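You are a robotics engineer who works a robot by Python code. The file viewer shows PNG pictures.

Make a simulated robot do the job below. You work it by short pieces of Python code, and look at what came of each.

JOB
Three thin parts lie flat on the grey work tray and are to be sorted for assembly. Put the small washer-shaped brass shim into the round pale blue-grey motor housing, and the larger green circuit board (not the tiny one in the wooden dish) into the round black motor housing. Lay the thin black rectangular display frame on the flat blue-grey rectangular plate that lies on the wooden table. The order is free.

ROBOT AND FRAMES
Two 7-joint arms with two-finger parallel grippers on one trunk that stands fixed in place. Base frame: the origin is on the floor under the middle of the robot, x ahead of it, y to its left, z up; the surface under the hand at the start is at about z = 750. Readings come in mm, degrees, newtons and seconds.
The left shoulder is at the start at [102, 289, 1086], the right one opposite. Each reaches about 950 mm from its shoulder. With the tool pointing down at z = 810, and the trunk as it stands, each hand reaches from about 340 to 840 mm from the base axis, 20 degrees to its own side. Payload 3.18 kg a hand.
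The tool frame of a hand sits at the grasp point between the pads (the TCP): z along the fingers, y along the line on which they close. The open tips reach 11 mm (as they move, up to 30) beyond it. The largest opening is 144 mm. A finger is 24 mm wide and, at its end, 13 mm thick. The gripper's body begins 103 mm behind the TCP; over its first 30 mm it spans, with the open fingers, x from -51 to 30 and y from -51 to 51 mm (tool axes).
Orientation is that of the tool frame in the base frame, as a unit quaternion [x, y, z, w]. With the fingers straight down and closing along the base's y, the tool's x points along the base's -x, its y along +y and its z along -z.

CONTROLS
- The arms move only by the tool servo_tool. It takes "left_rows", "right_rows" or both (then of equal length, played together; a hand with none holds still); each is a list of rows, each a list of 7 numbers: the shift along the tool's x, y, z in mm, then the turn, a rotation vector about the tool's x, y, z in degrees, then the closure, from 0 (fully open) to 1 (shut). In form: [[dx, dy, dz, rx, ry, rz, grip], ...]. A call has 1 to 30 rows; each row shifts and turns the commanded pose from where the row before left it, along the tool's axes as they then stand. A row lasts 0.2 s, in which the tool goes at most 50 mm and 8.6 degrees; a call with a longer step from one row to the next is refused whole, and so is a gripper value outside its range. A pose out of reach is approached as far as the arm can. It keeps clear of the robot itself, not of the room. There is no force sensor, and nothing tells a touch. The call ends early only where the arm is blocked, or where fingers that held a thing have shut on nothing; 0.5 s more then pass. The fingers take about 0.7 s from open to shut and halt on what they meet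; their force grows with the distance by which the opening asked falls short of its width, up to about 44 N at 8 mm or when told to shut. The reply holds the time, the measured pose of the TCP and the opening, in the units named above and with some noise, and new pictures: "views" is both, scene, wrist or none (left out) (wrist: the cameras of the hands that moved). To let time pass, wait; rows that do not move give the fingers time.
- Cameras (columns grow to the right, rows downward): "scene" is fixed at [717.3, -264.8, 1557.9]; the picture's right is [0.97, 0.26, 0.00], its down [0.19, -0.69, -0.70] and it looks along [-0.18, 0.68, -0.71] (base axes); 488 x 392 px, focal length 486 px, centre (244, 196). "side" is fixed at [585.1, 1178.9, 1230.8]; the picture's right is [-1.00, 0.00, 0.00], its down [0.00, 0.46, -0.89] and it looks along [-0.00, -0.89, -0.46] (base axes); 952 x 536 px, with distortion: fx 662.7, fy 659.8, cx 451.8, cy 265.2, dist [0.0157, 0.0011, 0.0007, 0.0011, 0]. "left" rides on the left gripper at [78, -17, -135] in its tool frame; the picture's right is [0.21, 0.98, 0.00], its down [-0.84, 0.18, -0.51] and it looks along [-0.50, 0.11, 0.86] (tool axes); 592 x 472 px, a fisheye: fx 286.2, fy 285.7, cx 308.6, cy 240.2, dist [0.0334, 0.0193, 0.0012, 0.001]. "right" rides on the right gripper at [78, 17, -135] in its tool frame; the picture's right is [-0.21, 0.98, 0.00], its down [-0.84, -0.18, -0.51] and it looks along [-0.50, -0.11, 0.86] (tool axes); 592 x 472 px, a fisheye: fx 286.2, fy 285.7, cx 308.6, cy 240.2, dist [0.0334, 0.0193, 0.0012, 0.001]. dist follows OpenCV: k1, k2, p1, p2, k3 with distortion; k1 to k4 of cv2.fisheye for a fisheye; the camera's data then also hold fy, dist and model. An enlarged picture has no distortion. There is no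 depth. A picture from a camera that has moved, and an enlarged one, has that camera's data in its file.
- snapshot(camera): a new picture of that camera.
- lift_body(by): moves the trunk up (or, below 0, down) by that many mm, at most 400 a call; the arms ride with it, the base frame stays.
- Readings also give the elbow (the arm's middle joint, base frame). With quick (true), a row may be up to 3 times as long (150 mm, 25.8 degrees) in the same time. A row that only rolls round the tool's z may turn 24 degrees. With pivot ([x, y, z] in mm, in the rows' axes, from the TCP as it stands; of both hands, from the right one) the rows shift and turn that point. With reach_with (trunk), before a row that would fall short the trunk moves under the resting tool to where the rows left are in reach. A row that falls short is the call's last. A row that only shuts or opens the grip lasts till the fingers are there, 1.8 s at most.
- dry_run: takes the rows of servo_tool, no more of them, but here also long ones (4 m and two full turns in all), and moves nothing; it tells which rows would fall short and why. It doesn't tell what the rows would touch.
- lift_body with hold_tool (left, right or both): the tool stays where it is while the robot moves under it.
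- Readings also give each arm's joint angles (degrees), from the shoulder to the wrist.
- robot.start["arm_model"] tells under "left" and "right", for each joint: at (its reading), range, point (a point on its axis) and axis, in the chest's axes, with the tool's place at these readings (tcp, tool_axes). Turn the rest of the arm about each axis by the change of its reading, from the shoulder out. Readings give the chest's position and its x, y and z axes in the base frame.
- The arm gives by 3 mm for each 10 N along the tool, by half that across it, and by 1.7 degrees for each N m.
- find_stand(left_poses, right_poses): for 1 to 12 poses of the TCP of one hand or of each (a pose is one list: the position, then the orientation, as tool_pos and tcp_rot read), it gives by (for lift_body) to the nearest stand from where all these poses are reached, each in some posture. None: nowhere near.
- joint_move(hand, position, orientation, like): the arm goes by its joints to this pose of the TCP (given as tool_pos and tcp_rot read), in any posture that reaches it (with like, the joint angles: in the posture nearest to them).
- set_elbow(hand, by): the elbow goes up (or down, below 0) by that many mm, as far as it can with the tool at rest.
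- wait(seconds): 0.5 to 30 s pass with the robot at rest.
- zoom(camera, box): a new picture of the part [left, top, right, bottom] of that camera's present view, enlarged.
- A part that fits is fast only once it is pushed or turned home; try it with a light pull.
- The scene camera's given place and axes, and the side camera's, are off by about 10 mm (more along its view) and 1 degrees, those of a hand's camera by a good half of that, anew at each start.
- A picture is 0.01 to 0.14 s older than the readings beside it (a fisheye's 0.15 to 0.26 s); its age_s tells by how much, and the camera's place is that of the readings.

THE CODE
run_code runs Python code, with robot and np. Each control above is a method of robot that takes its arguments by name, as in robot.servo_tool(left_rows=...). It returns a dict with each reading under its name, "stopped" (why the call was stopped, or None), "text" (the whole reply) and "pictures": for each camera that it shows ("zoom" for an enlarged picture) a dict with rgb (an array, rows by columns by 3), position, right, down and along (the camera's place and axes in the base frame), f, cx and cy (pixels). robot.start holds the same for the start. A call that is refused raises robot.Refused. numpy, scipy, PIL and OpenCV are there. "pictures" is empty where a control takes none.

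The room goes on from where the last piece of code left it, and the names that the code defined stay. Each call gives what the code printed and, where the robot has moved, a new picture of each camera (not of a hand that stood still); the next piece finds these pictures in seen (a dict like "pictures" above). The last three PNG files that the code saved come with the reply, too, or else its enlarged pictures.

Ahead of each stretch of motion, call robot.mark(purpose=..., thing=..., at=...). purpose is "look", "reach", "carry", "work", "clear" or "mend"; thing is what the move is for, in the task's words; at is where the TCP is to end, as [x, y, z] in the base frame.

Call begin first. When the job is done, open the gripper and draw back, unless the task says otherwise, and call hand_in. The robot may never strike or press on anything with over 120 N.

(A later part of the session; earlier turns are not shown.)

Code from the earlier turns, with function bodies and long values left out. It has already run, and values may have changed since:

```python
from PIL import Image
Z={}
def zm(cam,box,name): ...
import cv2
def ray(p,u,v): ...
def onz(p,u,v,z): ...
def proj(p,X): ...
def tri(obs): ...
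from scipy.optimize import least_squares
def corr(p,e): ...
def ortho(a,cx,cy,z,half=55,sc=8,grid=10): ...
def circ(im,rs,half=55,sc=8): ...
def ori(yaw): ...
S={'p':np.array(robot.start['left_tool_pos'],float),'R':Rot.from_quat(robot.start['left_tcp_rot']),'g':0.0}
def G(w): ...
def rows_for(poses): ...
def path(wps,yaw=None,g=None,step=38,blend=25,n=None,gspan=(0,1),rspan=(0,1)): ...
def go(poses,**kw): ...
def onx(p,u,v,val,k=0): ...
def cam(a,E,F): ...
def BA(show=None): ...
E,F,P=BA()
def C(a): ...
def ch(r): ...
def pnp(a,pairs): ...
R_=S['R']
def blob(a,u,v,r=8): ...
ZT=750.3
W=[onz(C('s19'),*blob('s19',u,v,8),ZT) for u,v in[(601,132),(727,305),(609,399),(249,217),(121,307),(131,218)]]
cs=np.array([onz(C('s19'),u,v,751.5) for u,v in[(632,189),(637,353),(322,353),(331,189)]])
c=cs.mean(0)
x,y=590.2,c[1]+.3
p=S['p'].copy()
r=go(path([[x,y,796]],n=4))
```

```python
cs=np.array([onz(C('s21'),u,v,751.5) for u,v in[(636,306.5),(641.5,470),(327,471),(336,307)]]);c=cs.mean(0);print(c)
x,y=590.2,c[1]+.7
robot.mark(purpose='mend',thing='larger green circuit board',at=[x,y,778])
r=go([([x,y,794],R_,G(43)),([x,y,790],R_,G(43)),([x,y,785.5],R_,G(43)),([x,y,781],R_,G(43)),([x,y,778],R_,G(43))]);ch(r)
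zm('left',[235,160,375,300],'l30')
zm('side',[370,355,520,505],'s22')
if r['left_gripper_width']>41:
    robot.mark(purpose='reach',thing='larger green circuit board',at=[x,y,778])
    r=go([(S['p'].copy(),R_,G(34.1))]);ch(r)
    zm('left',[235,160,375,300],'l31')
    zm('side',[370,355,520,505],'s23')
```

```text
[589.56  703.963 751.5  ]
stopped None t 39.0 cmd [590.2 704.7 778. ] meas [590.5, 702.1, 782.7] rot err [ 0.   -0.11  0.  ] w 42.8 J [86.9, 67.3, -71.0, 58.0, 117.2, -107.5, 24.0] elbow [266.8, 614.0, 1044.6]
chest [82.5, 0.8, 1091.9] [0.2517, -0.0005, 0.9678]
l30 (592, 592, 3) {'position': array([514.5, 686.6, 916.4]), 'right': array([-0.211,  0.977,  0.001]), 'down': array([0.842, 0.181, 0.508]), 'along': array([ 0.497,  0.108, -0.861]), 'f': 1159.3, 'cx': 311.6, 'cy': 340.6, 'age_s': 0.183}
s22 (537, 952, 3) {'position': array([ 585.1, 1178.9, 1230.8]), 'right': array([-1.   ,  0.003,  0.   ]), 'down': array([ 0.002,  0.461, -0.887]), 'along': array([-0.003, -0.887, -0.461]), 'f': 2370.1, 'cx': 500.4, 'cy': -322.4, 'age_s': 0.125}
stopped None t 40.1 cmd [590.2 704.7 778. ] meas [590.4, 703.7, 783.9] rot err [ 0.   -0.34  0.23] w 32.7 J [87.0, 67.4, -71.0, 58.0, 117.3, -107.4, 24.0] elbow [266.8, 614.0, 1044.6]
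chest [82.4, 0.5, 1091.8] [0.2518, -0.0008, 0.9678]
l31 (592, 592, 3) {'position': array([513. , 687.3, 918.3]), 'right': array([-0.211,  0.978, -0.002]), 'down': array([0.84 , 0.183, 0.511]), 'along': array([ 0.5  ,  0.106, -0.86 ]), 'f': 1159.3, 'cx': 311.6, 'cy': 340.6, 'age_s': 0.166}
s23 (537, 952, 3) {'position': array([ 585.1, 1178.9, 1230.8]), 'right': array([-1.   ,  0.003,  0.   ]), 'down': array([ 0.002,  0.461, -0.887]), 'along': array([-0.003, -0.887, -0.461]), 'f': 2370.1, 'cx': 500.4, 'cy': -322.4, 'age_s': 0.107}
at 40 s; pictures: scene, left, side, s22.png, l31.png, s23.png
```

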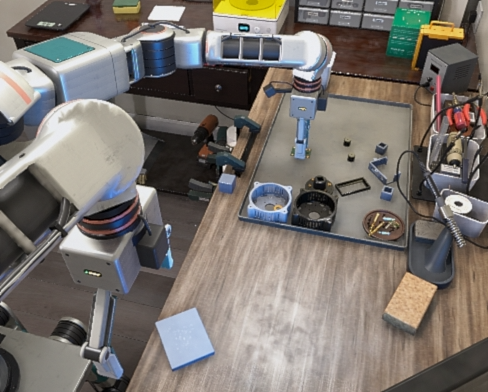

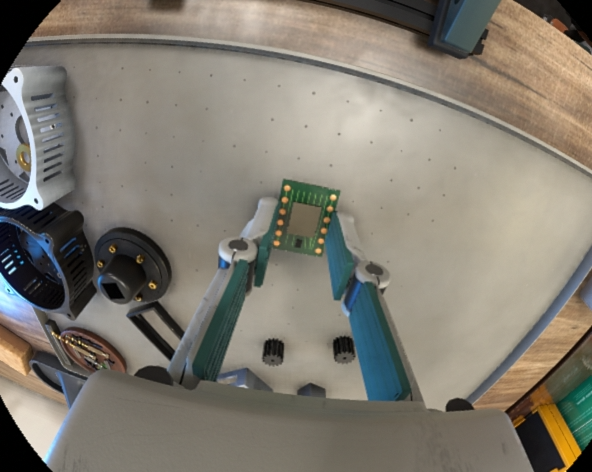

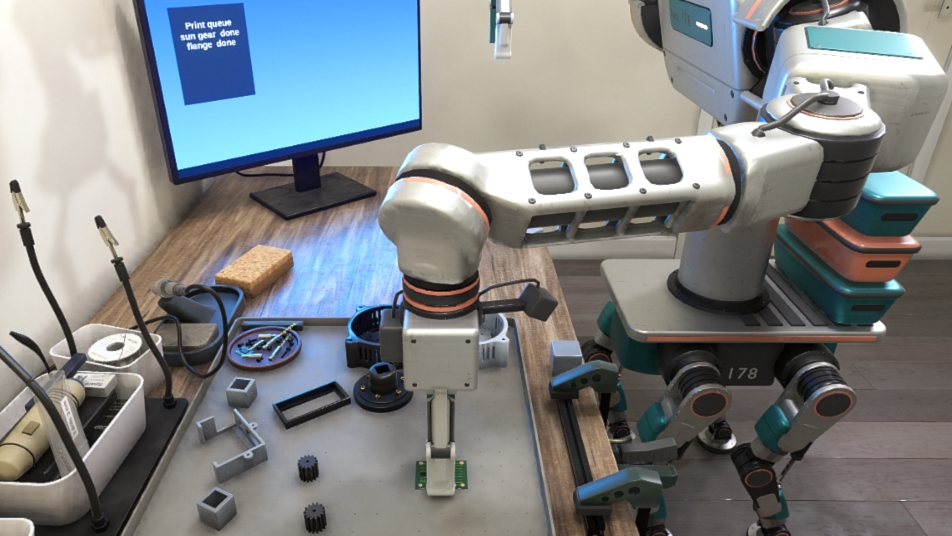

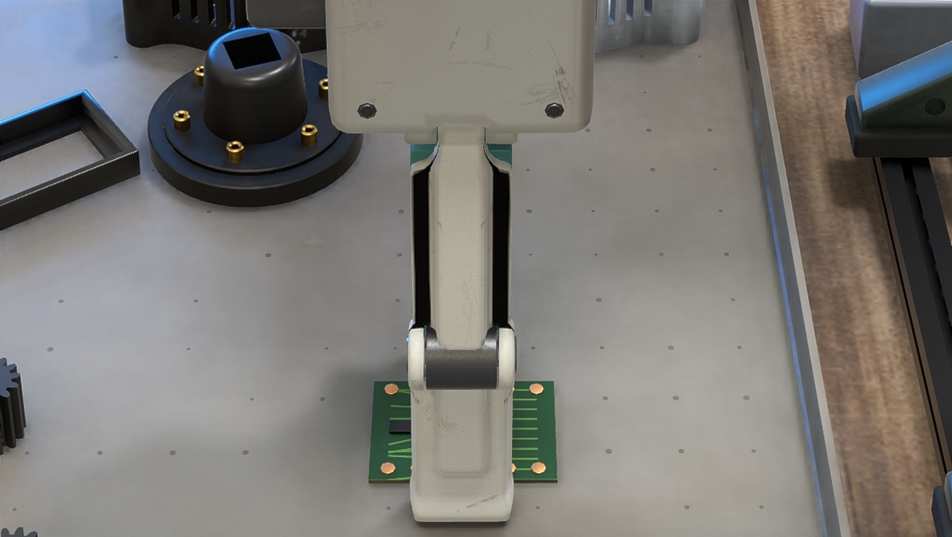

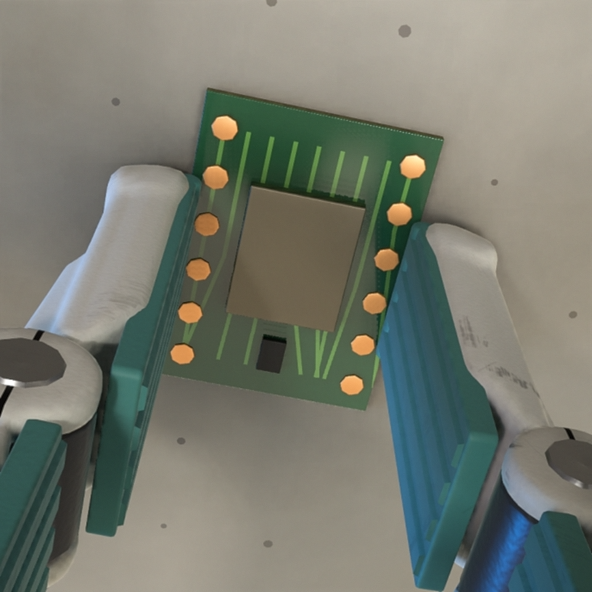

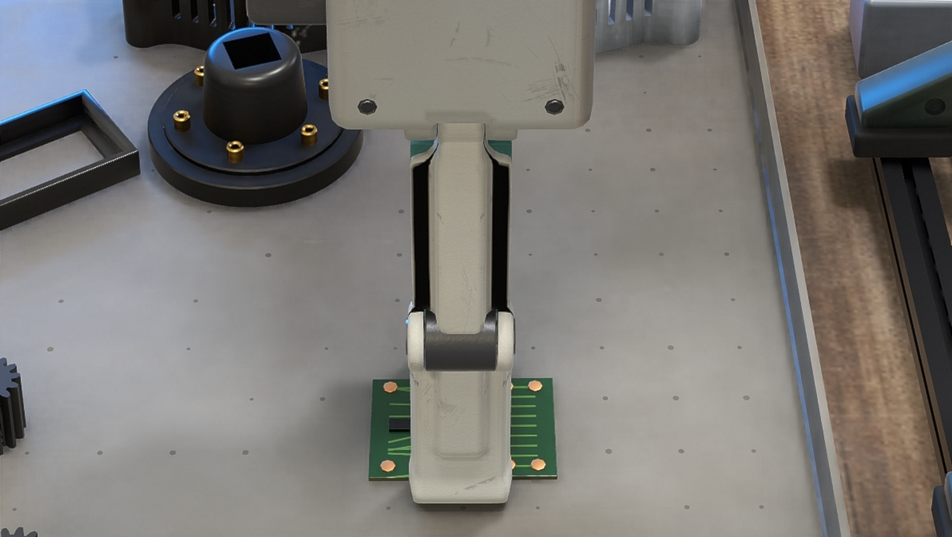

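```python
def campos(a):
    p=corr(corr(Z[a],E[2]),np.array([1.4,0,-.4,-.04,.16,-.1]));prs=[]
    for X in W:
        uv=proj(p,X)
        if 17<uv[0]<574 and 17<uv[1]<574:
            b=blob(a,*uv,16)
            if np.isfinite(b).all():
                b=blob(a,*b,9)
                if np.isfinite(b).all():prs.append((X,b))
    s=least_squares(lambda e:np.r_[np.concatenate([(proj(corr(p,e),X)-uv)/.3 for X,uv in prs]),e/np.repeat([3,.1],3)],np.zeros(6),loss='soft_l1')
    print(a,len(prs),round(s.cost,1),corr(p,s.x)['position'],corr(p,s.x)['along'])
for a in['l27','l28','l30','l31']:campos(a)
robot.mark(purpose='carry',thing='larger green circuit board',at=[659.2,487.7,786])
S['g']=G(33.2)
r=go(path([[x,y,792]],n=4));ch(r)
zm('left',[235,160,375,300],'l32')
zm('side',[390,410,490,500],'s24')
```

```text
l27 6 3.0 [508.252 687.976 916.123] [ 0.494  0.115 -0.862]
l28 6 3.8 [508.465 687.416 916.692] [ 0.494  0.117 -0.861]
l30 6 5.3 [508.286 687.569 916.414] [ 0.492  0.115 -0.863]
l31 6 4.1 [508.291 687.314 916.887] [ 0.494  0.114 -0.862]
stopped None t 41.1 cmd [590.2 704.7 792. ] meas [590.0, 703.4, 791.2] rot err [ 0.11 -0.23  0.11] w 32.6 J [87.9, 67.6, -70.7, 58.5, 117.8, -109.0, 25.0] elbow [263.6, 615.9, 1048.3]
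chest [83.6, 0.8, 1089.9] [0.253, 0.0001, 0.9675]
l32 (592, 592, 3) {'position': array([512.8, 687.1, 925.9]), 'right': array([-0.21 ,  0.978, -0.001]), 'down': array([0.841, 0.182, 0.51 ]), 'along': array([ 0.499,  0.106, -0.86 ]), 'f': 1159.3, 'cx': 311.6, 'cy': 340.6, 'age_s': 0.182}
s24 (537, 952, 3) {'position': array([ 585.1, 1178.9, 1230.8]), 'right': array([-1.   ,  0.003,  0.   ]), 'down': array([ 0.002,  0.461, -0.887]), 'along': array([-0.003, -0.887, -0.461]), 'f': 3953.0, 'cx': 546.4, 'cy': -866.5, 'age_s': 0.123}
at 41 s; pictures: scene, left, side, l32.png, s24.png
```

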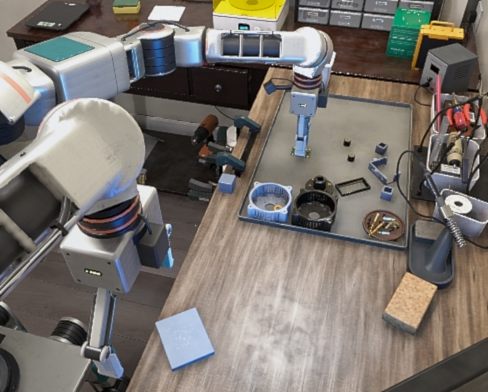

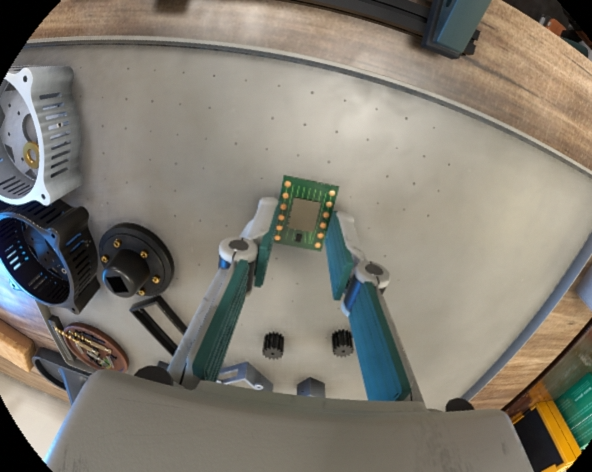

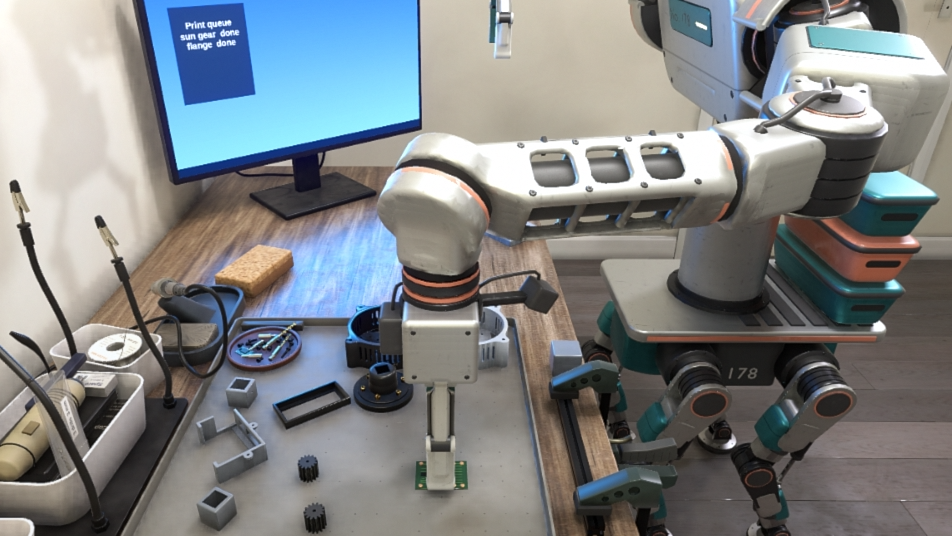

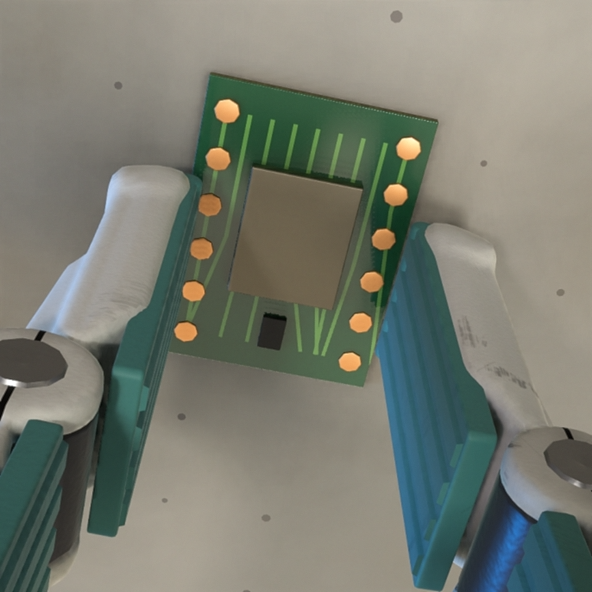

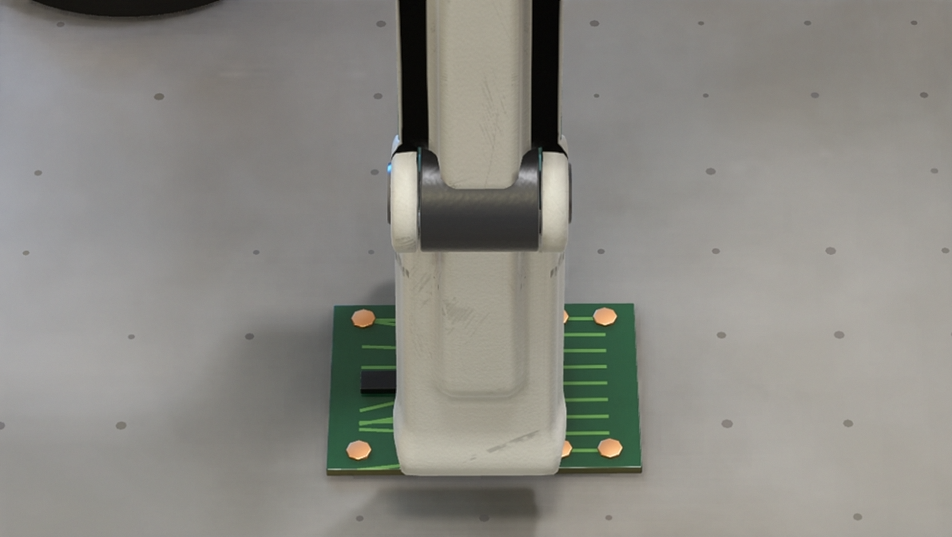

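```python
for a in['l29','l32']:campos(a)
cs=np.array([onz(C('s24'),u,v,751.5) for u,v in[(634,303.5),(642,467),(327,469.5),(334,306)]]);c=cs.mean(0);print(cs,c)
x,y=590.0,c[1]+.9
robot.mark(purpose='mend',thing='larger green circuit board',at=[x,y,778.6])
r=go([([x,y,791],R_,G(42)),([x,y,788.5],R_,G(42)),([x,y,785],R_,G(42)),([x,y,781.3],R_,G(42)),([x,y,778.6],R_,G(42))]);ch(r)
zm('left',[235,160,375,300],'l33');campos('l33')
if r['left_gripper_width']>40:
    robot.mark(purpose='reach',thing='larger green circuit board',at=[x,y,778.6])
    r=go([(S['p'].copy(),R_,G(36.0))]);ch(r)
    zm('left',[235,160,375,300],'l34');campos('l34')
    zm('side',[370,355,520,505],'s25')
```

```text
l29 5 3.8 [507.976 688.051 930.794] [ 0.492  0.114 -0.863]
l32 6 3.8 [508.384 687.886 924.403] [ 0.493  0.114 -0.862]
[[564.783 685.32  751.5  ]
 [564.469 721.257 751.5  ]
 [614.611 721.639 751.5  ]
 [614.952 685.772 751.5  ]] [589.704 703.497 751.5  ]
stopped None t 42.4 cmd [590.  704.4 778.6] meas [589.7, 704.8, 783.0] rot err [ 0.11 -0.34  0.23] w 41.6 J [86.7, 67.3, -70.6, 57.9, 117.0, -107.3, 23.9] elbow [265.4, 616.1, 1046.4]
chest [82.5, -0.8, 1091.2] [0.2514, -0.0005, 0.9679]
l33 (592, 592, 3) {'position': array([513. , 686.7, 917.2]), 'right': array([-0.212,  0.977, -0.001]), 'down': array([0.84 , 0.183, 0.511]), 'along': array([ 0.5  ,  0.108, -0.86 ]), 'f': 1159.3, 'cx': 311.6, 'cy': 340.6, 'age_s': 0.181}
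l33 6 4.0 [508.476 688.261 916.174] [ 0.494  0.115 -0.862]
stopped None t 43.0 cmd [590.  704.4 778.6] meas [589.8, 705.0, 783.1] rot err [0.   0.11 0.23] w 35.0 J [86.9, 67.0, -70.6, 57.3, 117.2, -107.9, 24.0] elbow [269.1, 609.6, 1043.2]
chest [82.7, -0.9, 1091.0] [0.2519, -0.0006, 0.9677]
l34 (592, 592, 3) {'position': array([514.9, 688.9, 917.6]), 'right': array([-0.212,  0.977, -0.001]), 'down': array([0.842, 0.183, 0.507]), 'along': array([ 0.496,  0.107, -0.862]), 'f': 1159.3, 'cx': 311.6, 'cy': 340.6, 'age_s': 0.181}
l34 6 3.4 [509.183 688.581 916.757] [ 0.49   0.115 -0.864]
s25 (537, 952, 3) {'position': array([ 585.1, 1178.9, 1230.8]), 'right': array([-1.   ,  0.003,  0.   ]), 'down': array([ 0.002,  0.461, -0.887]), 'along': array([-0.003, -0.887, -0.461]), 'f': 2370.1, 'cx': 500.4, 'cy': -322.4, 'age_s': 0.122}
at 43 s; pictures: scene, left, side, l33.png, l34.png, s25.png
```

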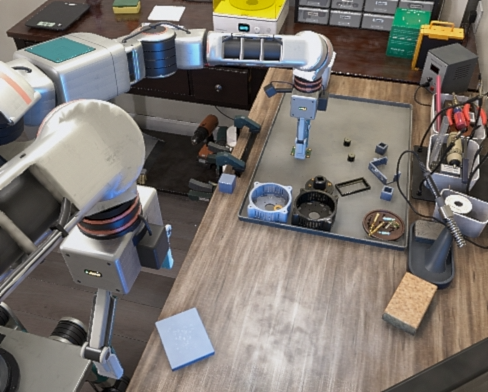

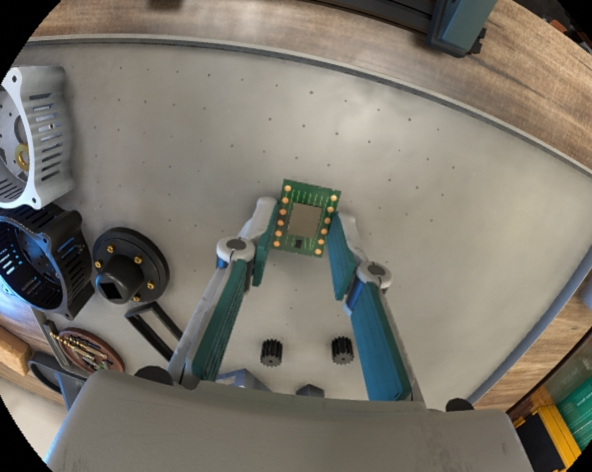

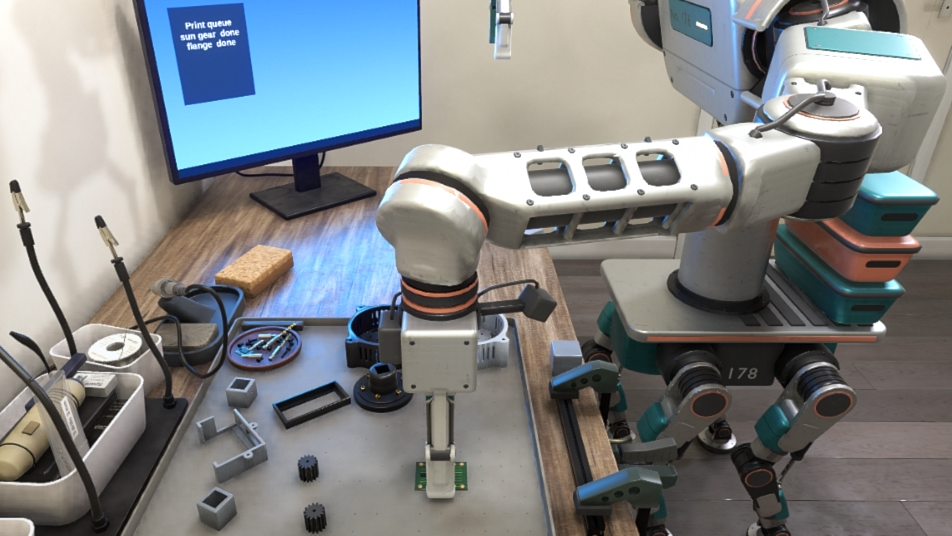

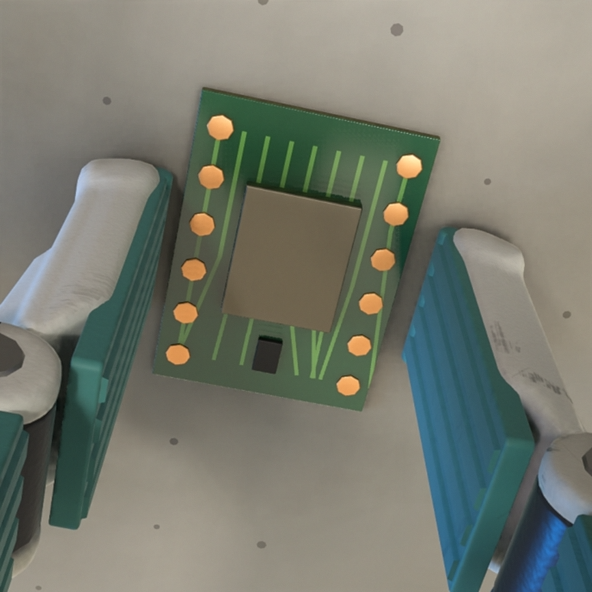

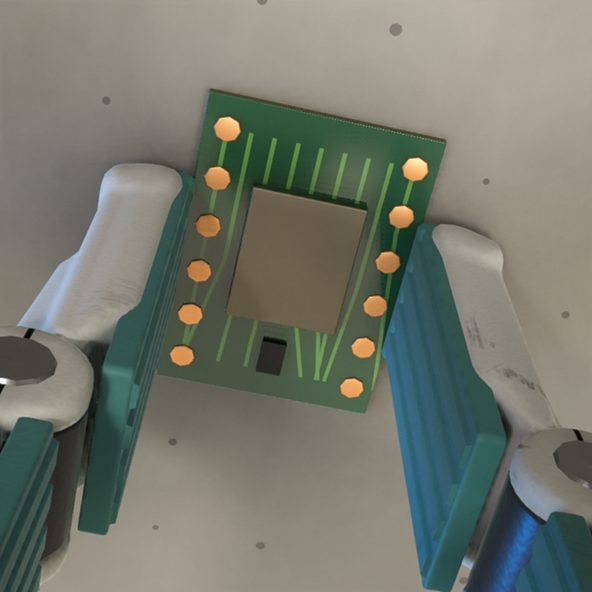

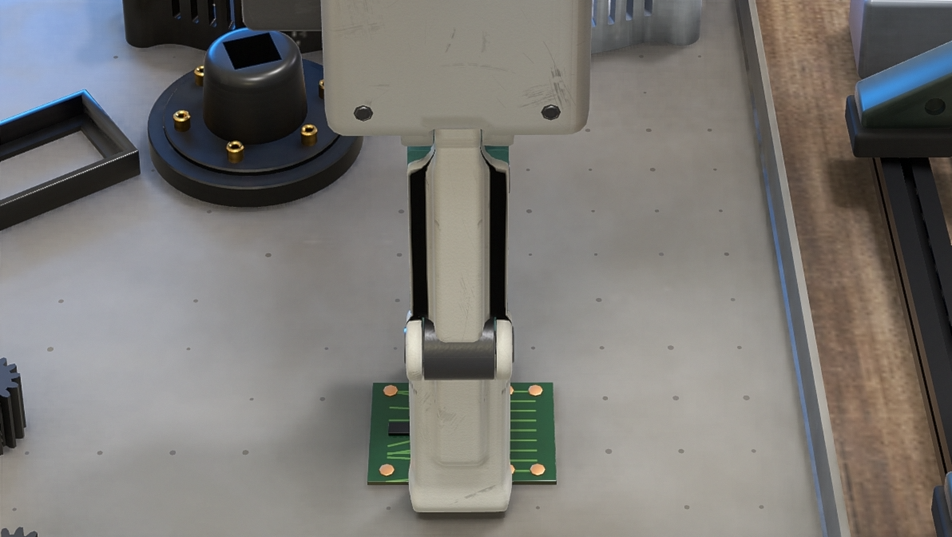

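```python
robot.mark(purpose='carry',thing='larger green circuit board',at=[659.2,487.7,786])
S['g']=G(35.2)
r=go(path([[x,y,793]],n=4));ch(r)
zm('left',[235,160,375,300],'l35')
zm('side',[390,410,490,500],'s26')
```

```text
stopped None t 44.4 cmd [590.  704.4 793. ] meas [589.8, 704.1, 792.6] rot err [-0.11  0.23  0.23] w 34.2 J [89.5, 67.5, -73.4, 57.9, 118.7, -108.7, 24.7] elbow [266.6, 613.8, 1050.3]
chest [82.7, -0.3, 1091.7] [0.2501, 0.0, 0.9682]
l35 (592, 592, 3) {'position': array([513.4, 687.4, 928.9]), 'right': array([-0.211,  0.978, -0.001]), 'down': array([0.844, 0.182, 0.505]), 'along': array([ 0.493,  0.106, -0.863]), 'f': 1159.3, 'cx': 311.6, 'cy': 340.6, 'age_s': 0.18}
s26 (537, 952, 3) {'position': array([ 585.1, 1178.9, 1230.8]), 'right': array([-1.   ,  0.003,  0.   ]), 'down': array([ 0.002,  0.461, -0.887]), 'along': array([-0.003, -0.887, -0.461]), 'f': 3953.0, 'cx': 546.4, 'cy': -866.5, 'age_s': 0.122}
at 44 s; pictures: scene, left, side, l35.png, s26.png
```

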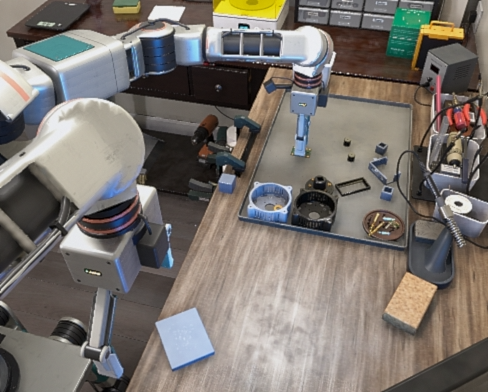

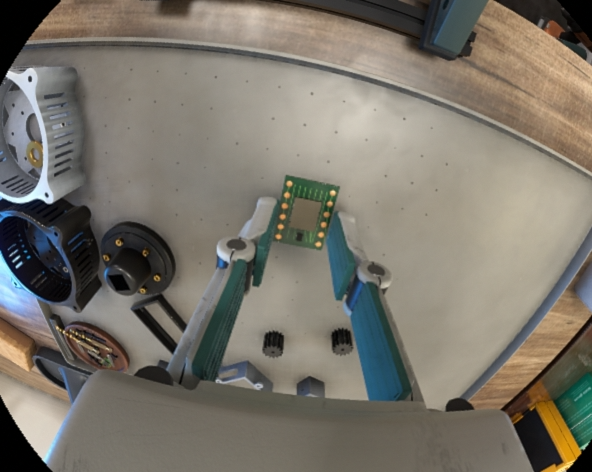

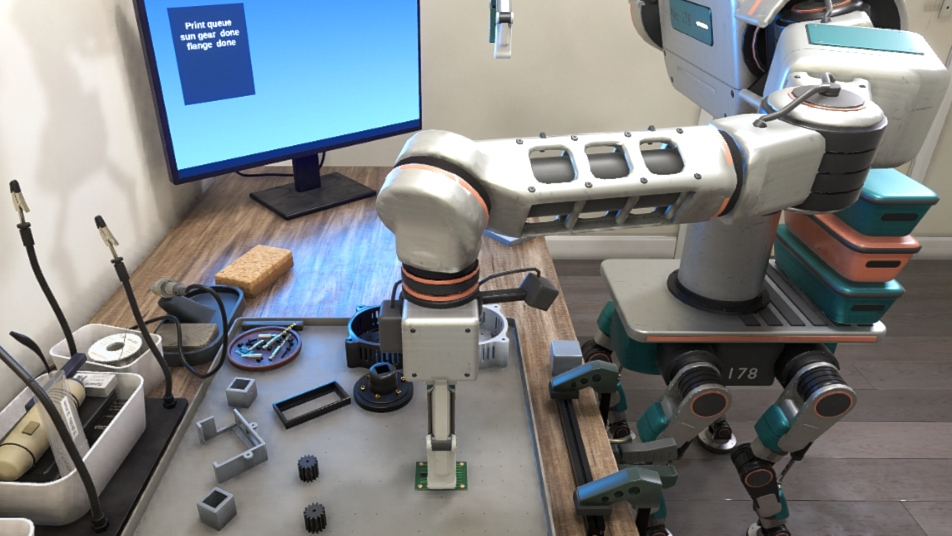

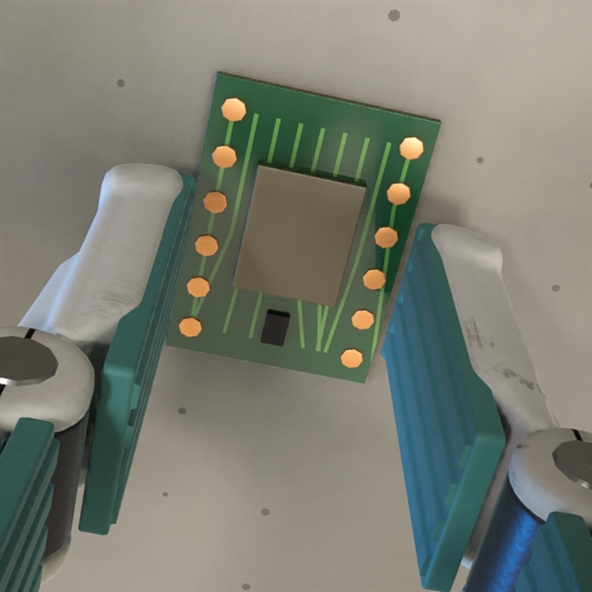

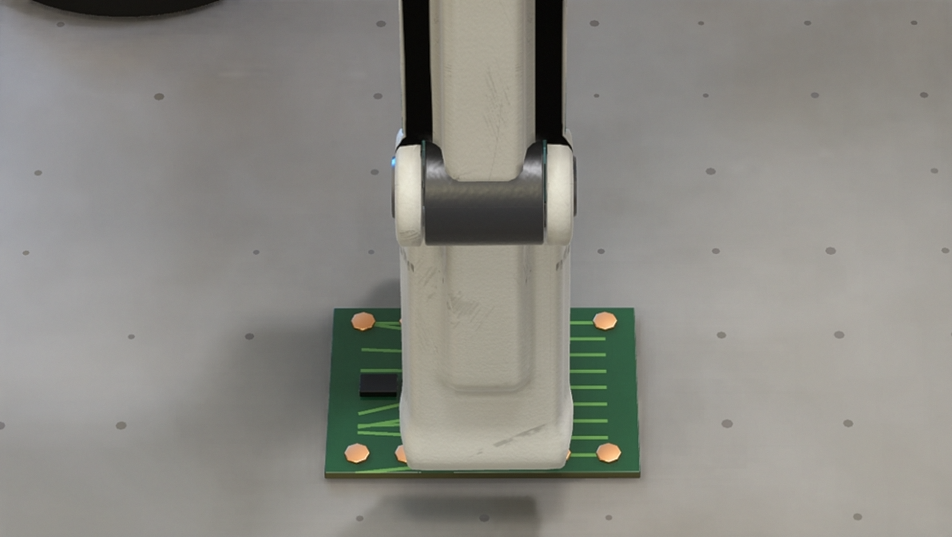

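```python
# map all tray dots from the first side zooms
from scipy import ndimage as ndi
def dots(a):
    g=Z[a]['rgb'].astype(float);m=g.mean(2);bg=ndi.median_filter(m,21);sat=g.max(2)-g.min(2)
    lab,n=ndi.label((bg-m>14));out=[]
    for i,sl in enumerate(ndi.find_objects(lab)):
        h,w=sl[0].stop-sl[0].start,sl[1].stop-sl[1].start
        if 3<=h<=16 and 3<=w<=16:
            v,u=ndi.center_of_mass((bg-m)[sl]*(lab[sl]==i+1));v+=sl[0].start;u+=sl[1].start
            win=(slice(max(0,int(v)-13),int(v)+14),slice(max(0,int(u)-13),int(u)+14))
            if sat[win].max()<30 and np.ptp(bg[win])<22 and (np.abs(m[win]-bg[win])>12).sum()<1.6*h*w:out.append((u+.5,v+.5))
    return out
DW=[]
for a in['s2','s13','s19','s8','s7']:
    for u,v in dots(a):
        X=onz(C(a),u,v,ZT)
        if all(np.linalg.norm(X-Y)>3 for Y in DW):DW.append(X)
DW=np.array(DW);print(len(DW))
def campos(a):
    p=corr(corr(Z[a],E[2]),np.array([1.4,0,-.4,-.04,.16,-.1]));prs=[]
    for uv in dots(a):
        d=np.linalg.norm(DW-onz(p,*uv,ZT),axis=1)
        if d.min()<5:prs.append((DW[d.argmin()],uv))
    s=least_squares(lambda e:np.r_[np.concatenate([(proj(corr(p,e),X)-uv)/.4 for X,uv in prs]),e/np.repeat([3,.1],3)],np.zeros(6),loss='soft_l1')
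    print(a,len(prs),round(s.cost,1),corr(p,s.x)['position'],corr(p,s.x)['along']);return corr(p,s.x)
Q={a:campos(a) for a in['l6','l9','l12','l13','l16','l17','l18','l21','l22','l23','l26','l27','l28','l33','l34','l35']}
zm('left',[305,195,365,255],'l36')
zm('scene',[280,130,320,165],'c16')
ims=[cv2.resize(Z[a]['rgb'][40:300,170:430],None,fx=2.3,fy=2.3,interpolation=cv2.INTER_CUBIC) for a in['l12','l13']]
Image.fromarray(np.hstack(ims)).save('cmp.png')
```

```text
59
l6 9 8.0 [487.683 602.098 951.035] [ 0.487  0.114 -0.866]
l9 8 3.0 [483.918 603.677 916.455] [ 0.489  0.113 -0.865]
l12 4 0.4 [535.337 631.368 918.277] [ 0.489  0.114 -0.865]
l13 3 1.3 [534.023 631.298 915.469] [ 0.492  0.115 -0.863]
l16 9 3.5 [507.629 684.152 933.126] [ 0.49   0.115 -0.864]
l17 9 7.1 [509.028 683.452 917.492] [ 0.491  0.116 -0.863]
l18 6 1.1 [508.695 683.074 917.056] [ 0.493  0.115 -0.862]
l21 10 70.6 [508.466 682.724 916.504] [ 0.494  0.121 -0.861]
l22 8 3.0 [508.9   688.47  915.941] [ 0.496  0.114 -0.861]
l23 8 123.0 [509.127 688.202 916.598] [ 0.495  0.115 -0.861]
l26 8 69.4 [509.083 688.525 916.655] [ 0.495  0.114 -0.861]
l27 8 4.4 [508.193 688.01  916.082] [ 0.494  0.115 -0.862]
l28 7 8.3 [508.429 687.455 916.683] [ 0.495  0.116 -0.861]
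l33 8 7.4 [508.416 688.343 916.174] [ 0.494  0.115 -0.862]
l34 9 155.9 [509.134 688.325 916.625] [ 0.49   0.116 -0.864]
l35 10 74.5 [508.956 688.031 927.966] [ 0.487  0.114 -0.866]
l36 (592, 592, 3) {'position': array([513.4, 687.4, 928.9]), 'right': array([-0.211,  0.978, -0.001]), 'down': array([0.844, 0.182, 0.505]), 'along': array([ 0.493,  0.106, -0.863]), 'f': 2208.4, 'cx': 87.6, 'cy': 416.2, 'age_s': 0.18}
c16 (392, 488, 3) {'position': array([ 717.3, -264.8, 1557.9]), 'right': array([0.966, 0.26 , 0.   ]), 'down': array([ 0.185, -0.687, -0.702]), 'along': array([-0.183,  0.678, -0.712]), 'f': 5442.8, 'cx': -383.2, 'cy': 739.2, 'age_s': 0.101}
at 44 s; pictures: l36.png, c16.png, cmp.png
```

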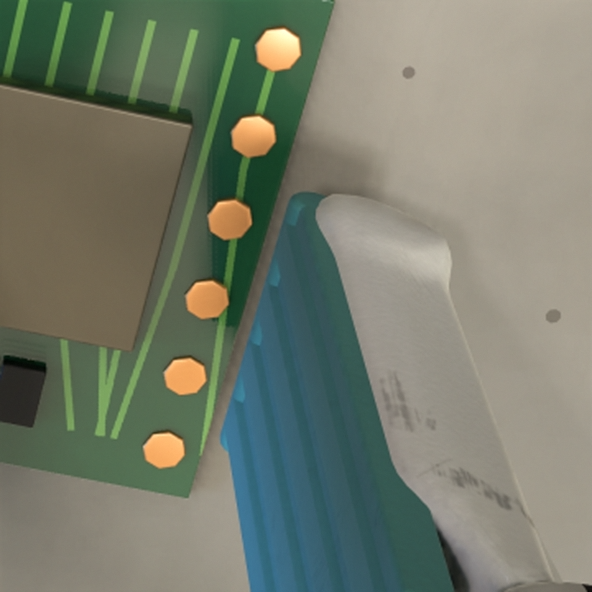

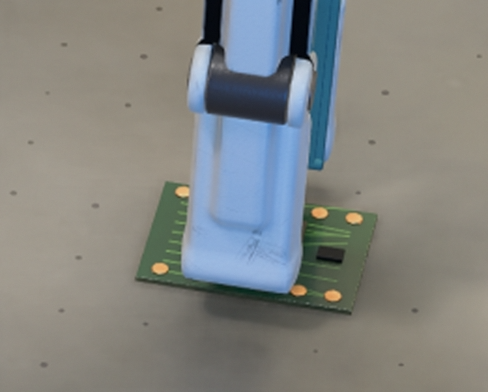

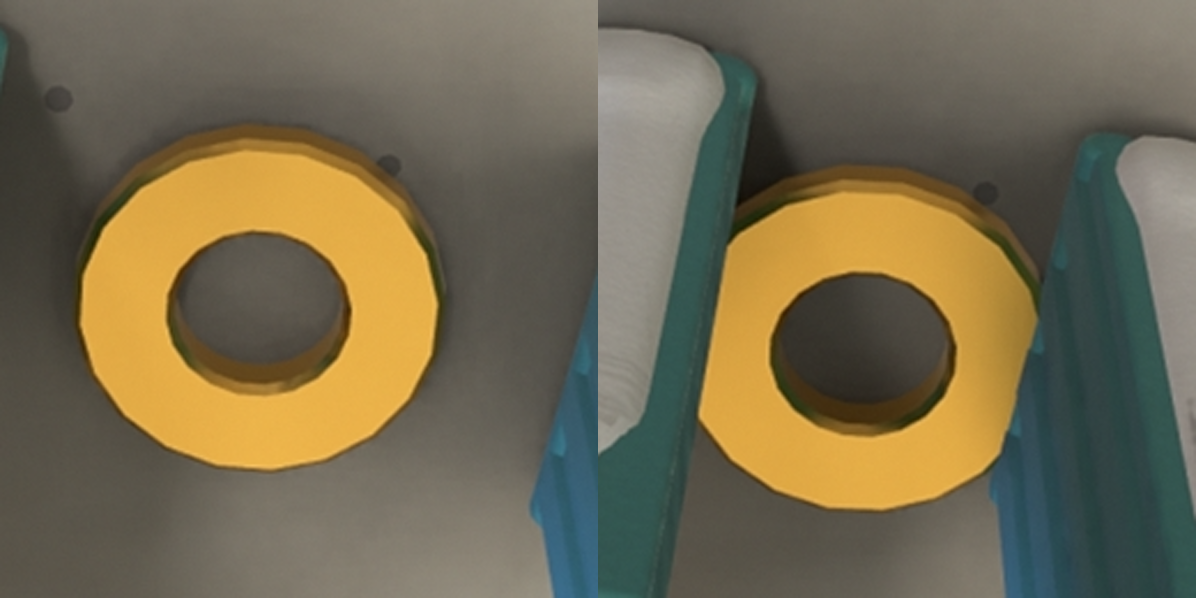

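```python
cs=np.array([onz(C('s26'),u,v,751.5) for u,v in[(634,308),(640,472),(325,472),(334,308.5)]]);c=cs.mean(0);print(c)
x,y=590.0,704.4
robot.mark(purpose='mend',thing='larger green circuit board',at=[x,y,775])
g=G(37.6)
r=go([([x,y,791.5],R_,g),([x,y,788],R_,g),([x,y,783.5],R_,g),([x,y,779],R_,g),([x,y,775],R_,g)]);ch(r)
zm('left',[235,160,375,300],'l37');campos('l37')
zm('side',[370,355,520,505],'s27')
```

```text
[589.866 704.291 751.5  ]
stopped None t 45.9 cmd [590.  704.4 775. ] meas [590.6, 703.4, 782.6] rot err [0.   0.   0.23] w 37.7 J [88.0, 67.1, -73.2, 57.3, 117.8, -106.7, 23.5] elbow [266.3, 612.7, 1048.0]
chest [81.9, -0.9, 1090.9] [0.2485, -0.0009, 0.9686]
l37 (592, 592, 3) {'position': array([514.5, 686.2, 917.7]), 'right': array([-0.212,  0.977,  0.   ]), 'down': array([0.842, 0.183, 0.507]), 'along': array([ 0.496,  0.108, -0.862]), 'f': 1159.3, 'cx': 311.6, 'cy': 340.6, 'age_s': 0.196}
l37 8 91.4 [508.639 687.657 916.329] [ 0.49   0.116 -0.864]
s27 (537, 952, 3) {'position': array([ 585.1, 1178.9, 1230.8]), 'right': array([-1.   ,  0.003,  0.   ]), 'down': array([ 0.002,  0.461, -0.887]), 'along': array([-0.003, -0.887, -0.461]), 'f': 2370.1, 'cx': 500.4, 'cy': -322.4, 'age_s': 0.104}
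at 46 s; pictures: scene, left, side, l37.png, s27.png
```

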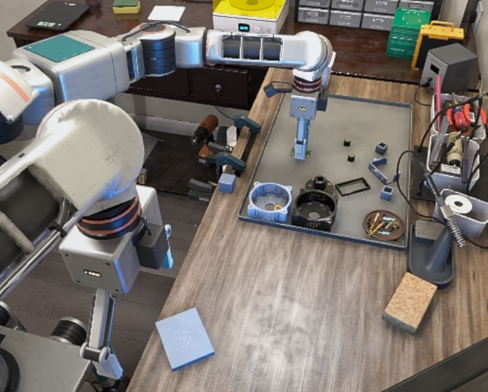

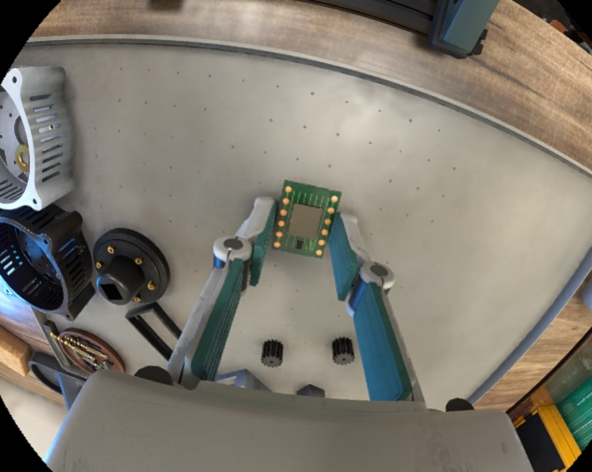

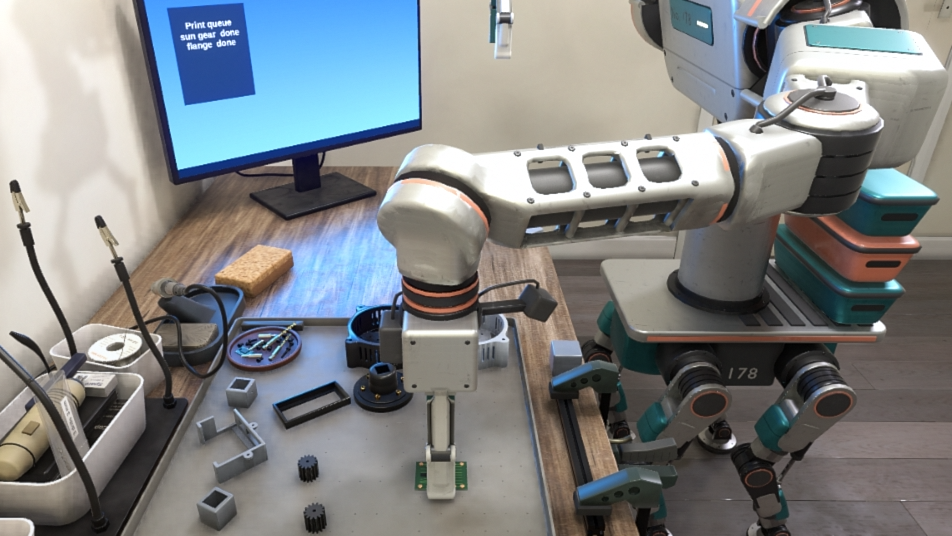

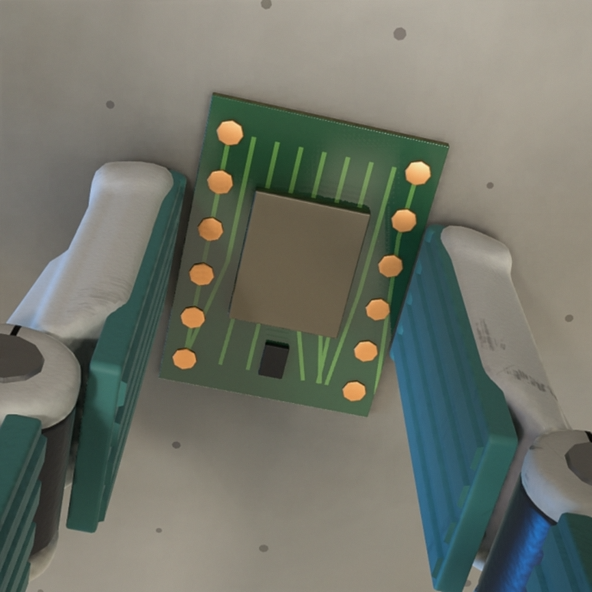

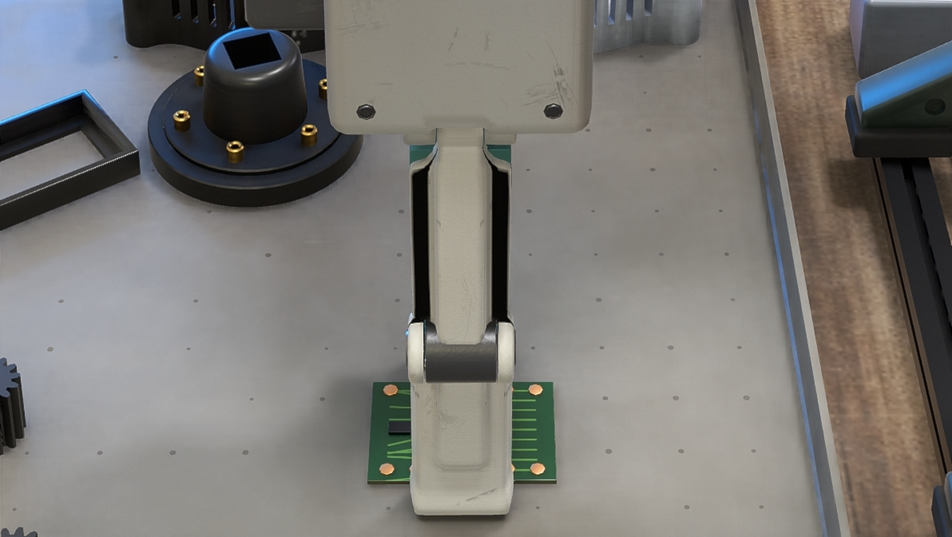

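```python
robot.mark(purpose='reach',thing='larger green circuit board',at=[x,y,775])
r=go([(S['p'].copy(),R_,G(35.0))]);ch(r)
zm('left',[235,160,375,300],'l38');campos('l38')
zm('side',[370,355,520,505],'s28')
zm('left',[305,195,365,255],'l39')
```

```text
stopped None t 46.4 cmd [590.  704.4 775. ] meas [590.6, 703.1, 782.6] rot err [0.   0.   0.23] w 35.2 J [88.0, 67.2, -73.2, 57.5, 117.7, -106.6, 23.6] elbow [268.2, 612.6, 1049.5]
chest [82.1, -1.0, 1090.6] [0.2493, -0.0009, 0.9684]
l38 (592, 592, 3) {'position': array([514.3, 685.8, 917.5]), 'right': array([-0.212,  0.977,  0.   ]), 'down': array([0.841, 0.183, 0.509]), 'along': array([ 0.497,  0.108, -0.861]), 'f': 1159.3, 'cx': 311.6, 'cy': 340.6, 'age_s': 0.179}
l38 7 2.6 [508.429 687.378 916.311] [ 0.492  0.115 -0.863]
s28 (537, 952, 3) {'position': array([ 585.1, 1178.9, 1230.8]), 'right': array([-1.   ,  0.003,  0.   ]), 'down': array([ 0.002,  0.461, -0.887]), 'along': array([-0.003, -0.887, -0.461]), 'f': 2370.1, 'cx': 500.4, 'cy': -322.4, 'age_s': 0.12}
l39 (592, 592, 3) {'position': array([514.3, 685.8, 917.5]), 'right': array([-0.212,  0.977,  0.   ]), 'down': array([0.841, 0.183, 0.509]), 'along': array([ 0.497,  0.108, -0.861]), 'f': 2208.4, 'cx': 87.6, 'cy': 416.2, 'age_s': 0.179}
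at 46 s; pictures: scene, side, l38.png, s28.png, l39.png
```

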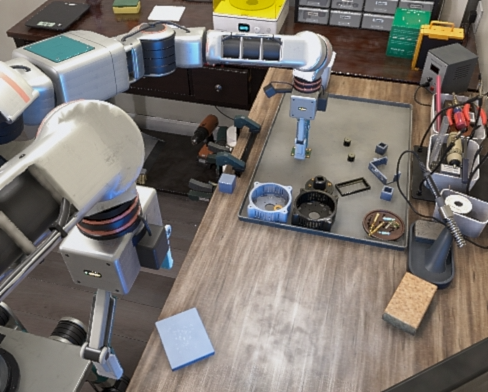

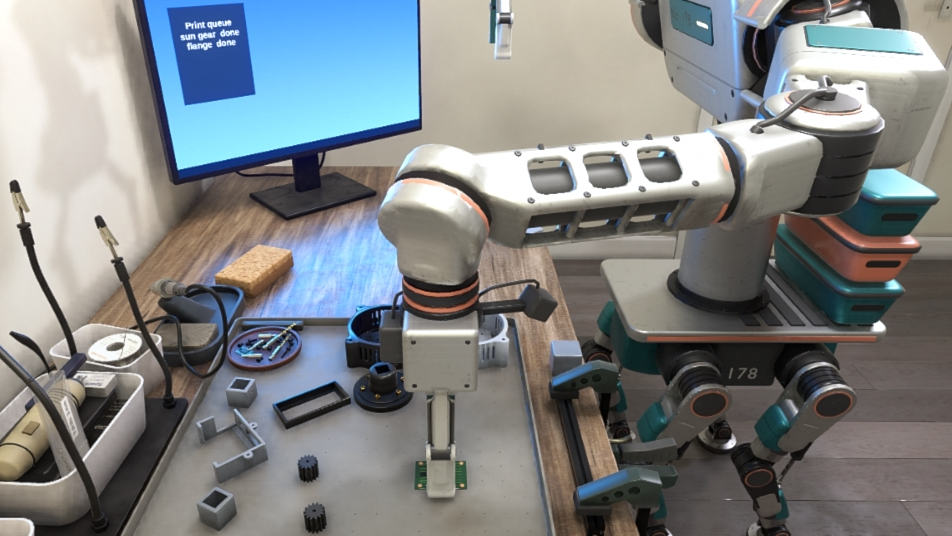

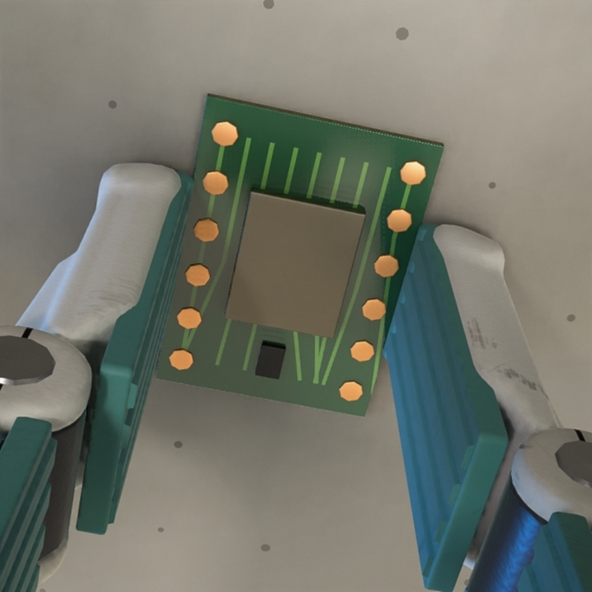

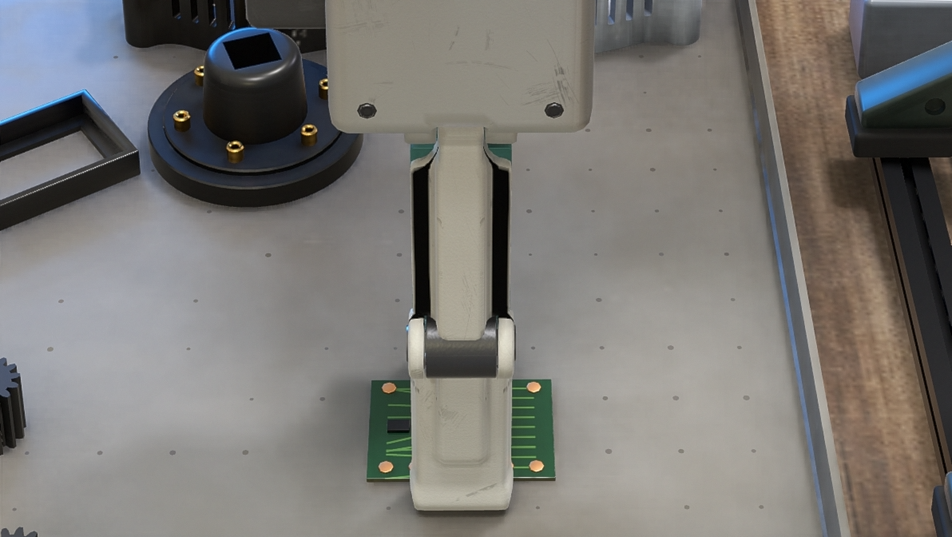

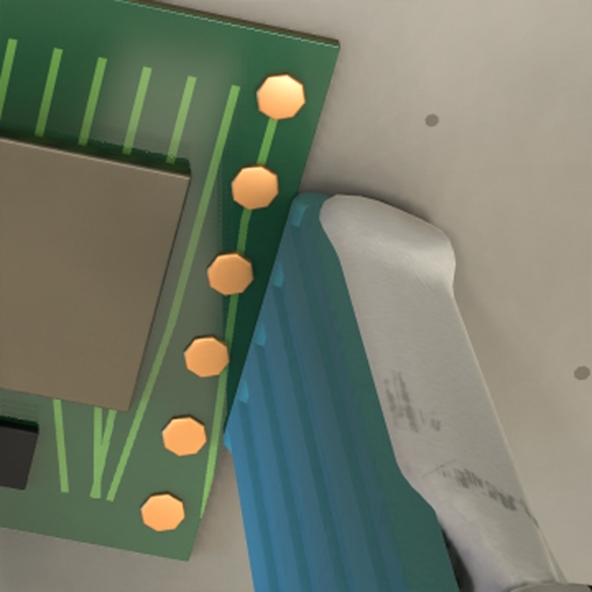

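```python
robot.mark(purpose='carry',thing='larger green circuit board',at=[659.2,487.7,786])
g=S['g']
r=go([([x,y-.3,z],R_,g) for z in(777.5,779.5,781,782.5,785,788)]);ch(r)
zm('left',[235,160,375,300],'l40');campos('l40')
zm('side',[390,410,490,500],'s29')
```

```text
stopped None t 48.1 cmd [590.  704.1 788. ] meas [591.1, 703.3, 789.1] rot err [0.   0.11 0.23] w 34.4 J [88.8, 67.5, -73.0, 58.1, 118.2, -107.9, 24.5] elbow [266.2, 613.3, 1048.5]
chest [82.5, 1.0, 1092.5] [0.2503, 0.0, 0.9682]
l40 (592, 592, 3) {'position': array([514.5, 686.7, 924.7]), 'right': array([-0.213,  0.977, -0.001]), 'down': array([0.842, 0.184, 0.507]), 'along': array([ 0.495,  0.107, -0.862]), 'f': 1159.3, 'cx': 311.6, 'cy': 340.6, 'age_s': 0.195}
l40 8 129.4 [509.066 687.14  922.758] [ 0.489  0.116 -0.864]
s29 (537, 952, 3) {'position': array([ 585.1, 1178.9, 1230.8]), 'right': array([-1.   ,  0.003,  0.   ]), 'down': array([ 0.002,  0.461, -0.887]), 'along': array([-0.003, -0.887, -0.461]), 'f': 3953.0, 'cx': 546.4, 'cy': -866.5, 'age_s': 0.103}
at 48 s; pictures: scene, left, side, l40.png, s29.png
```

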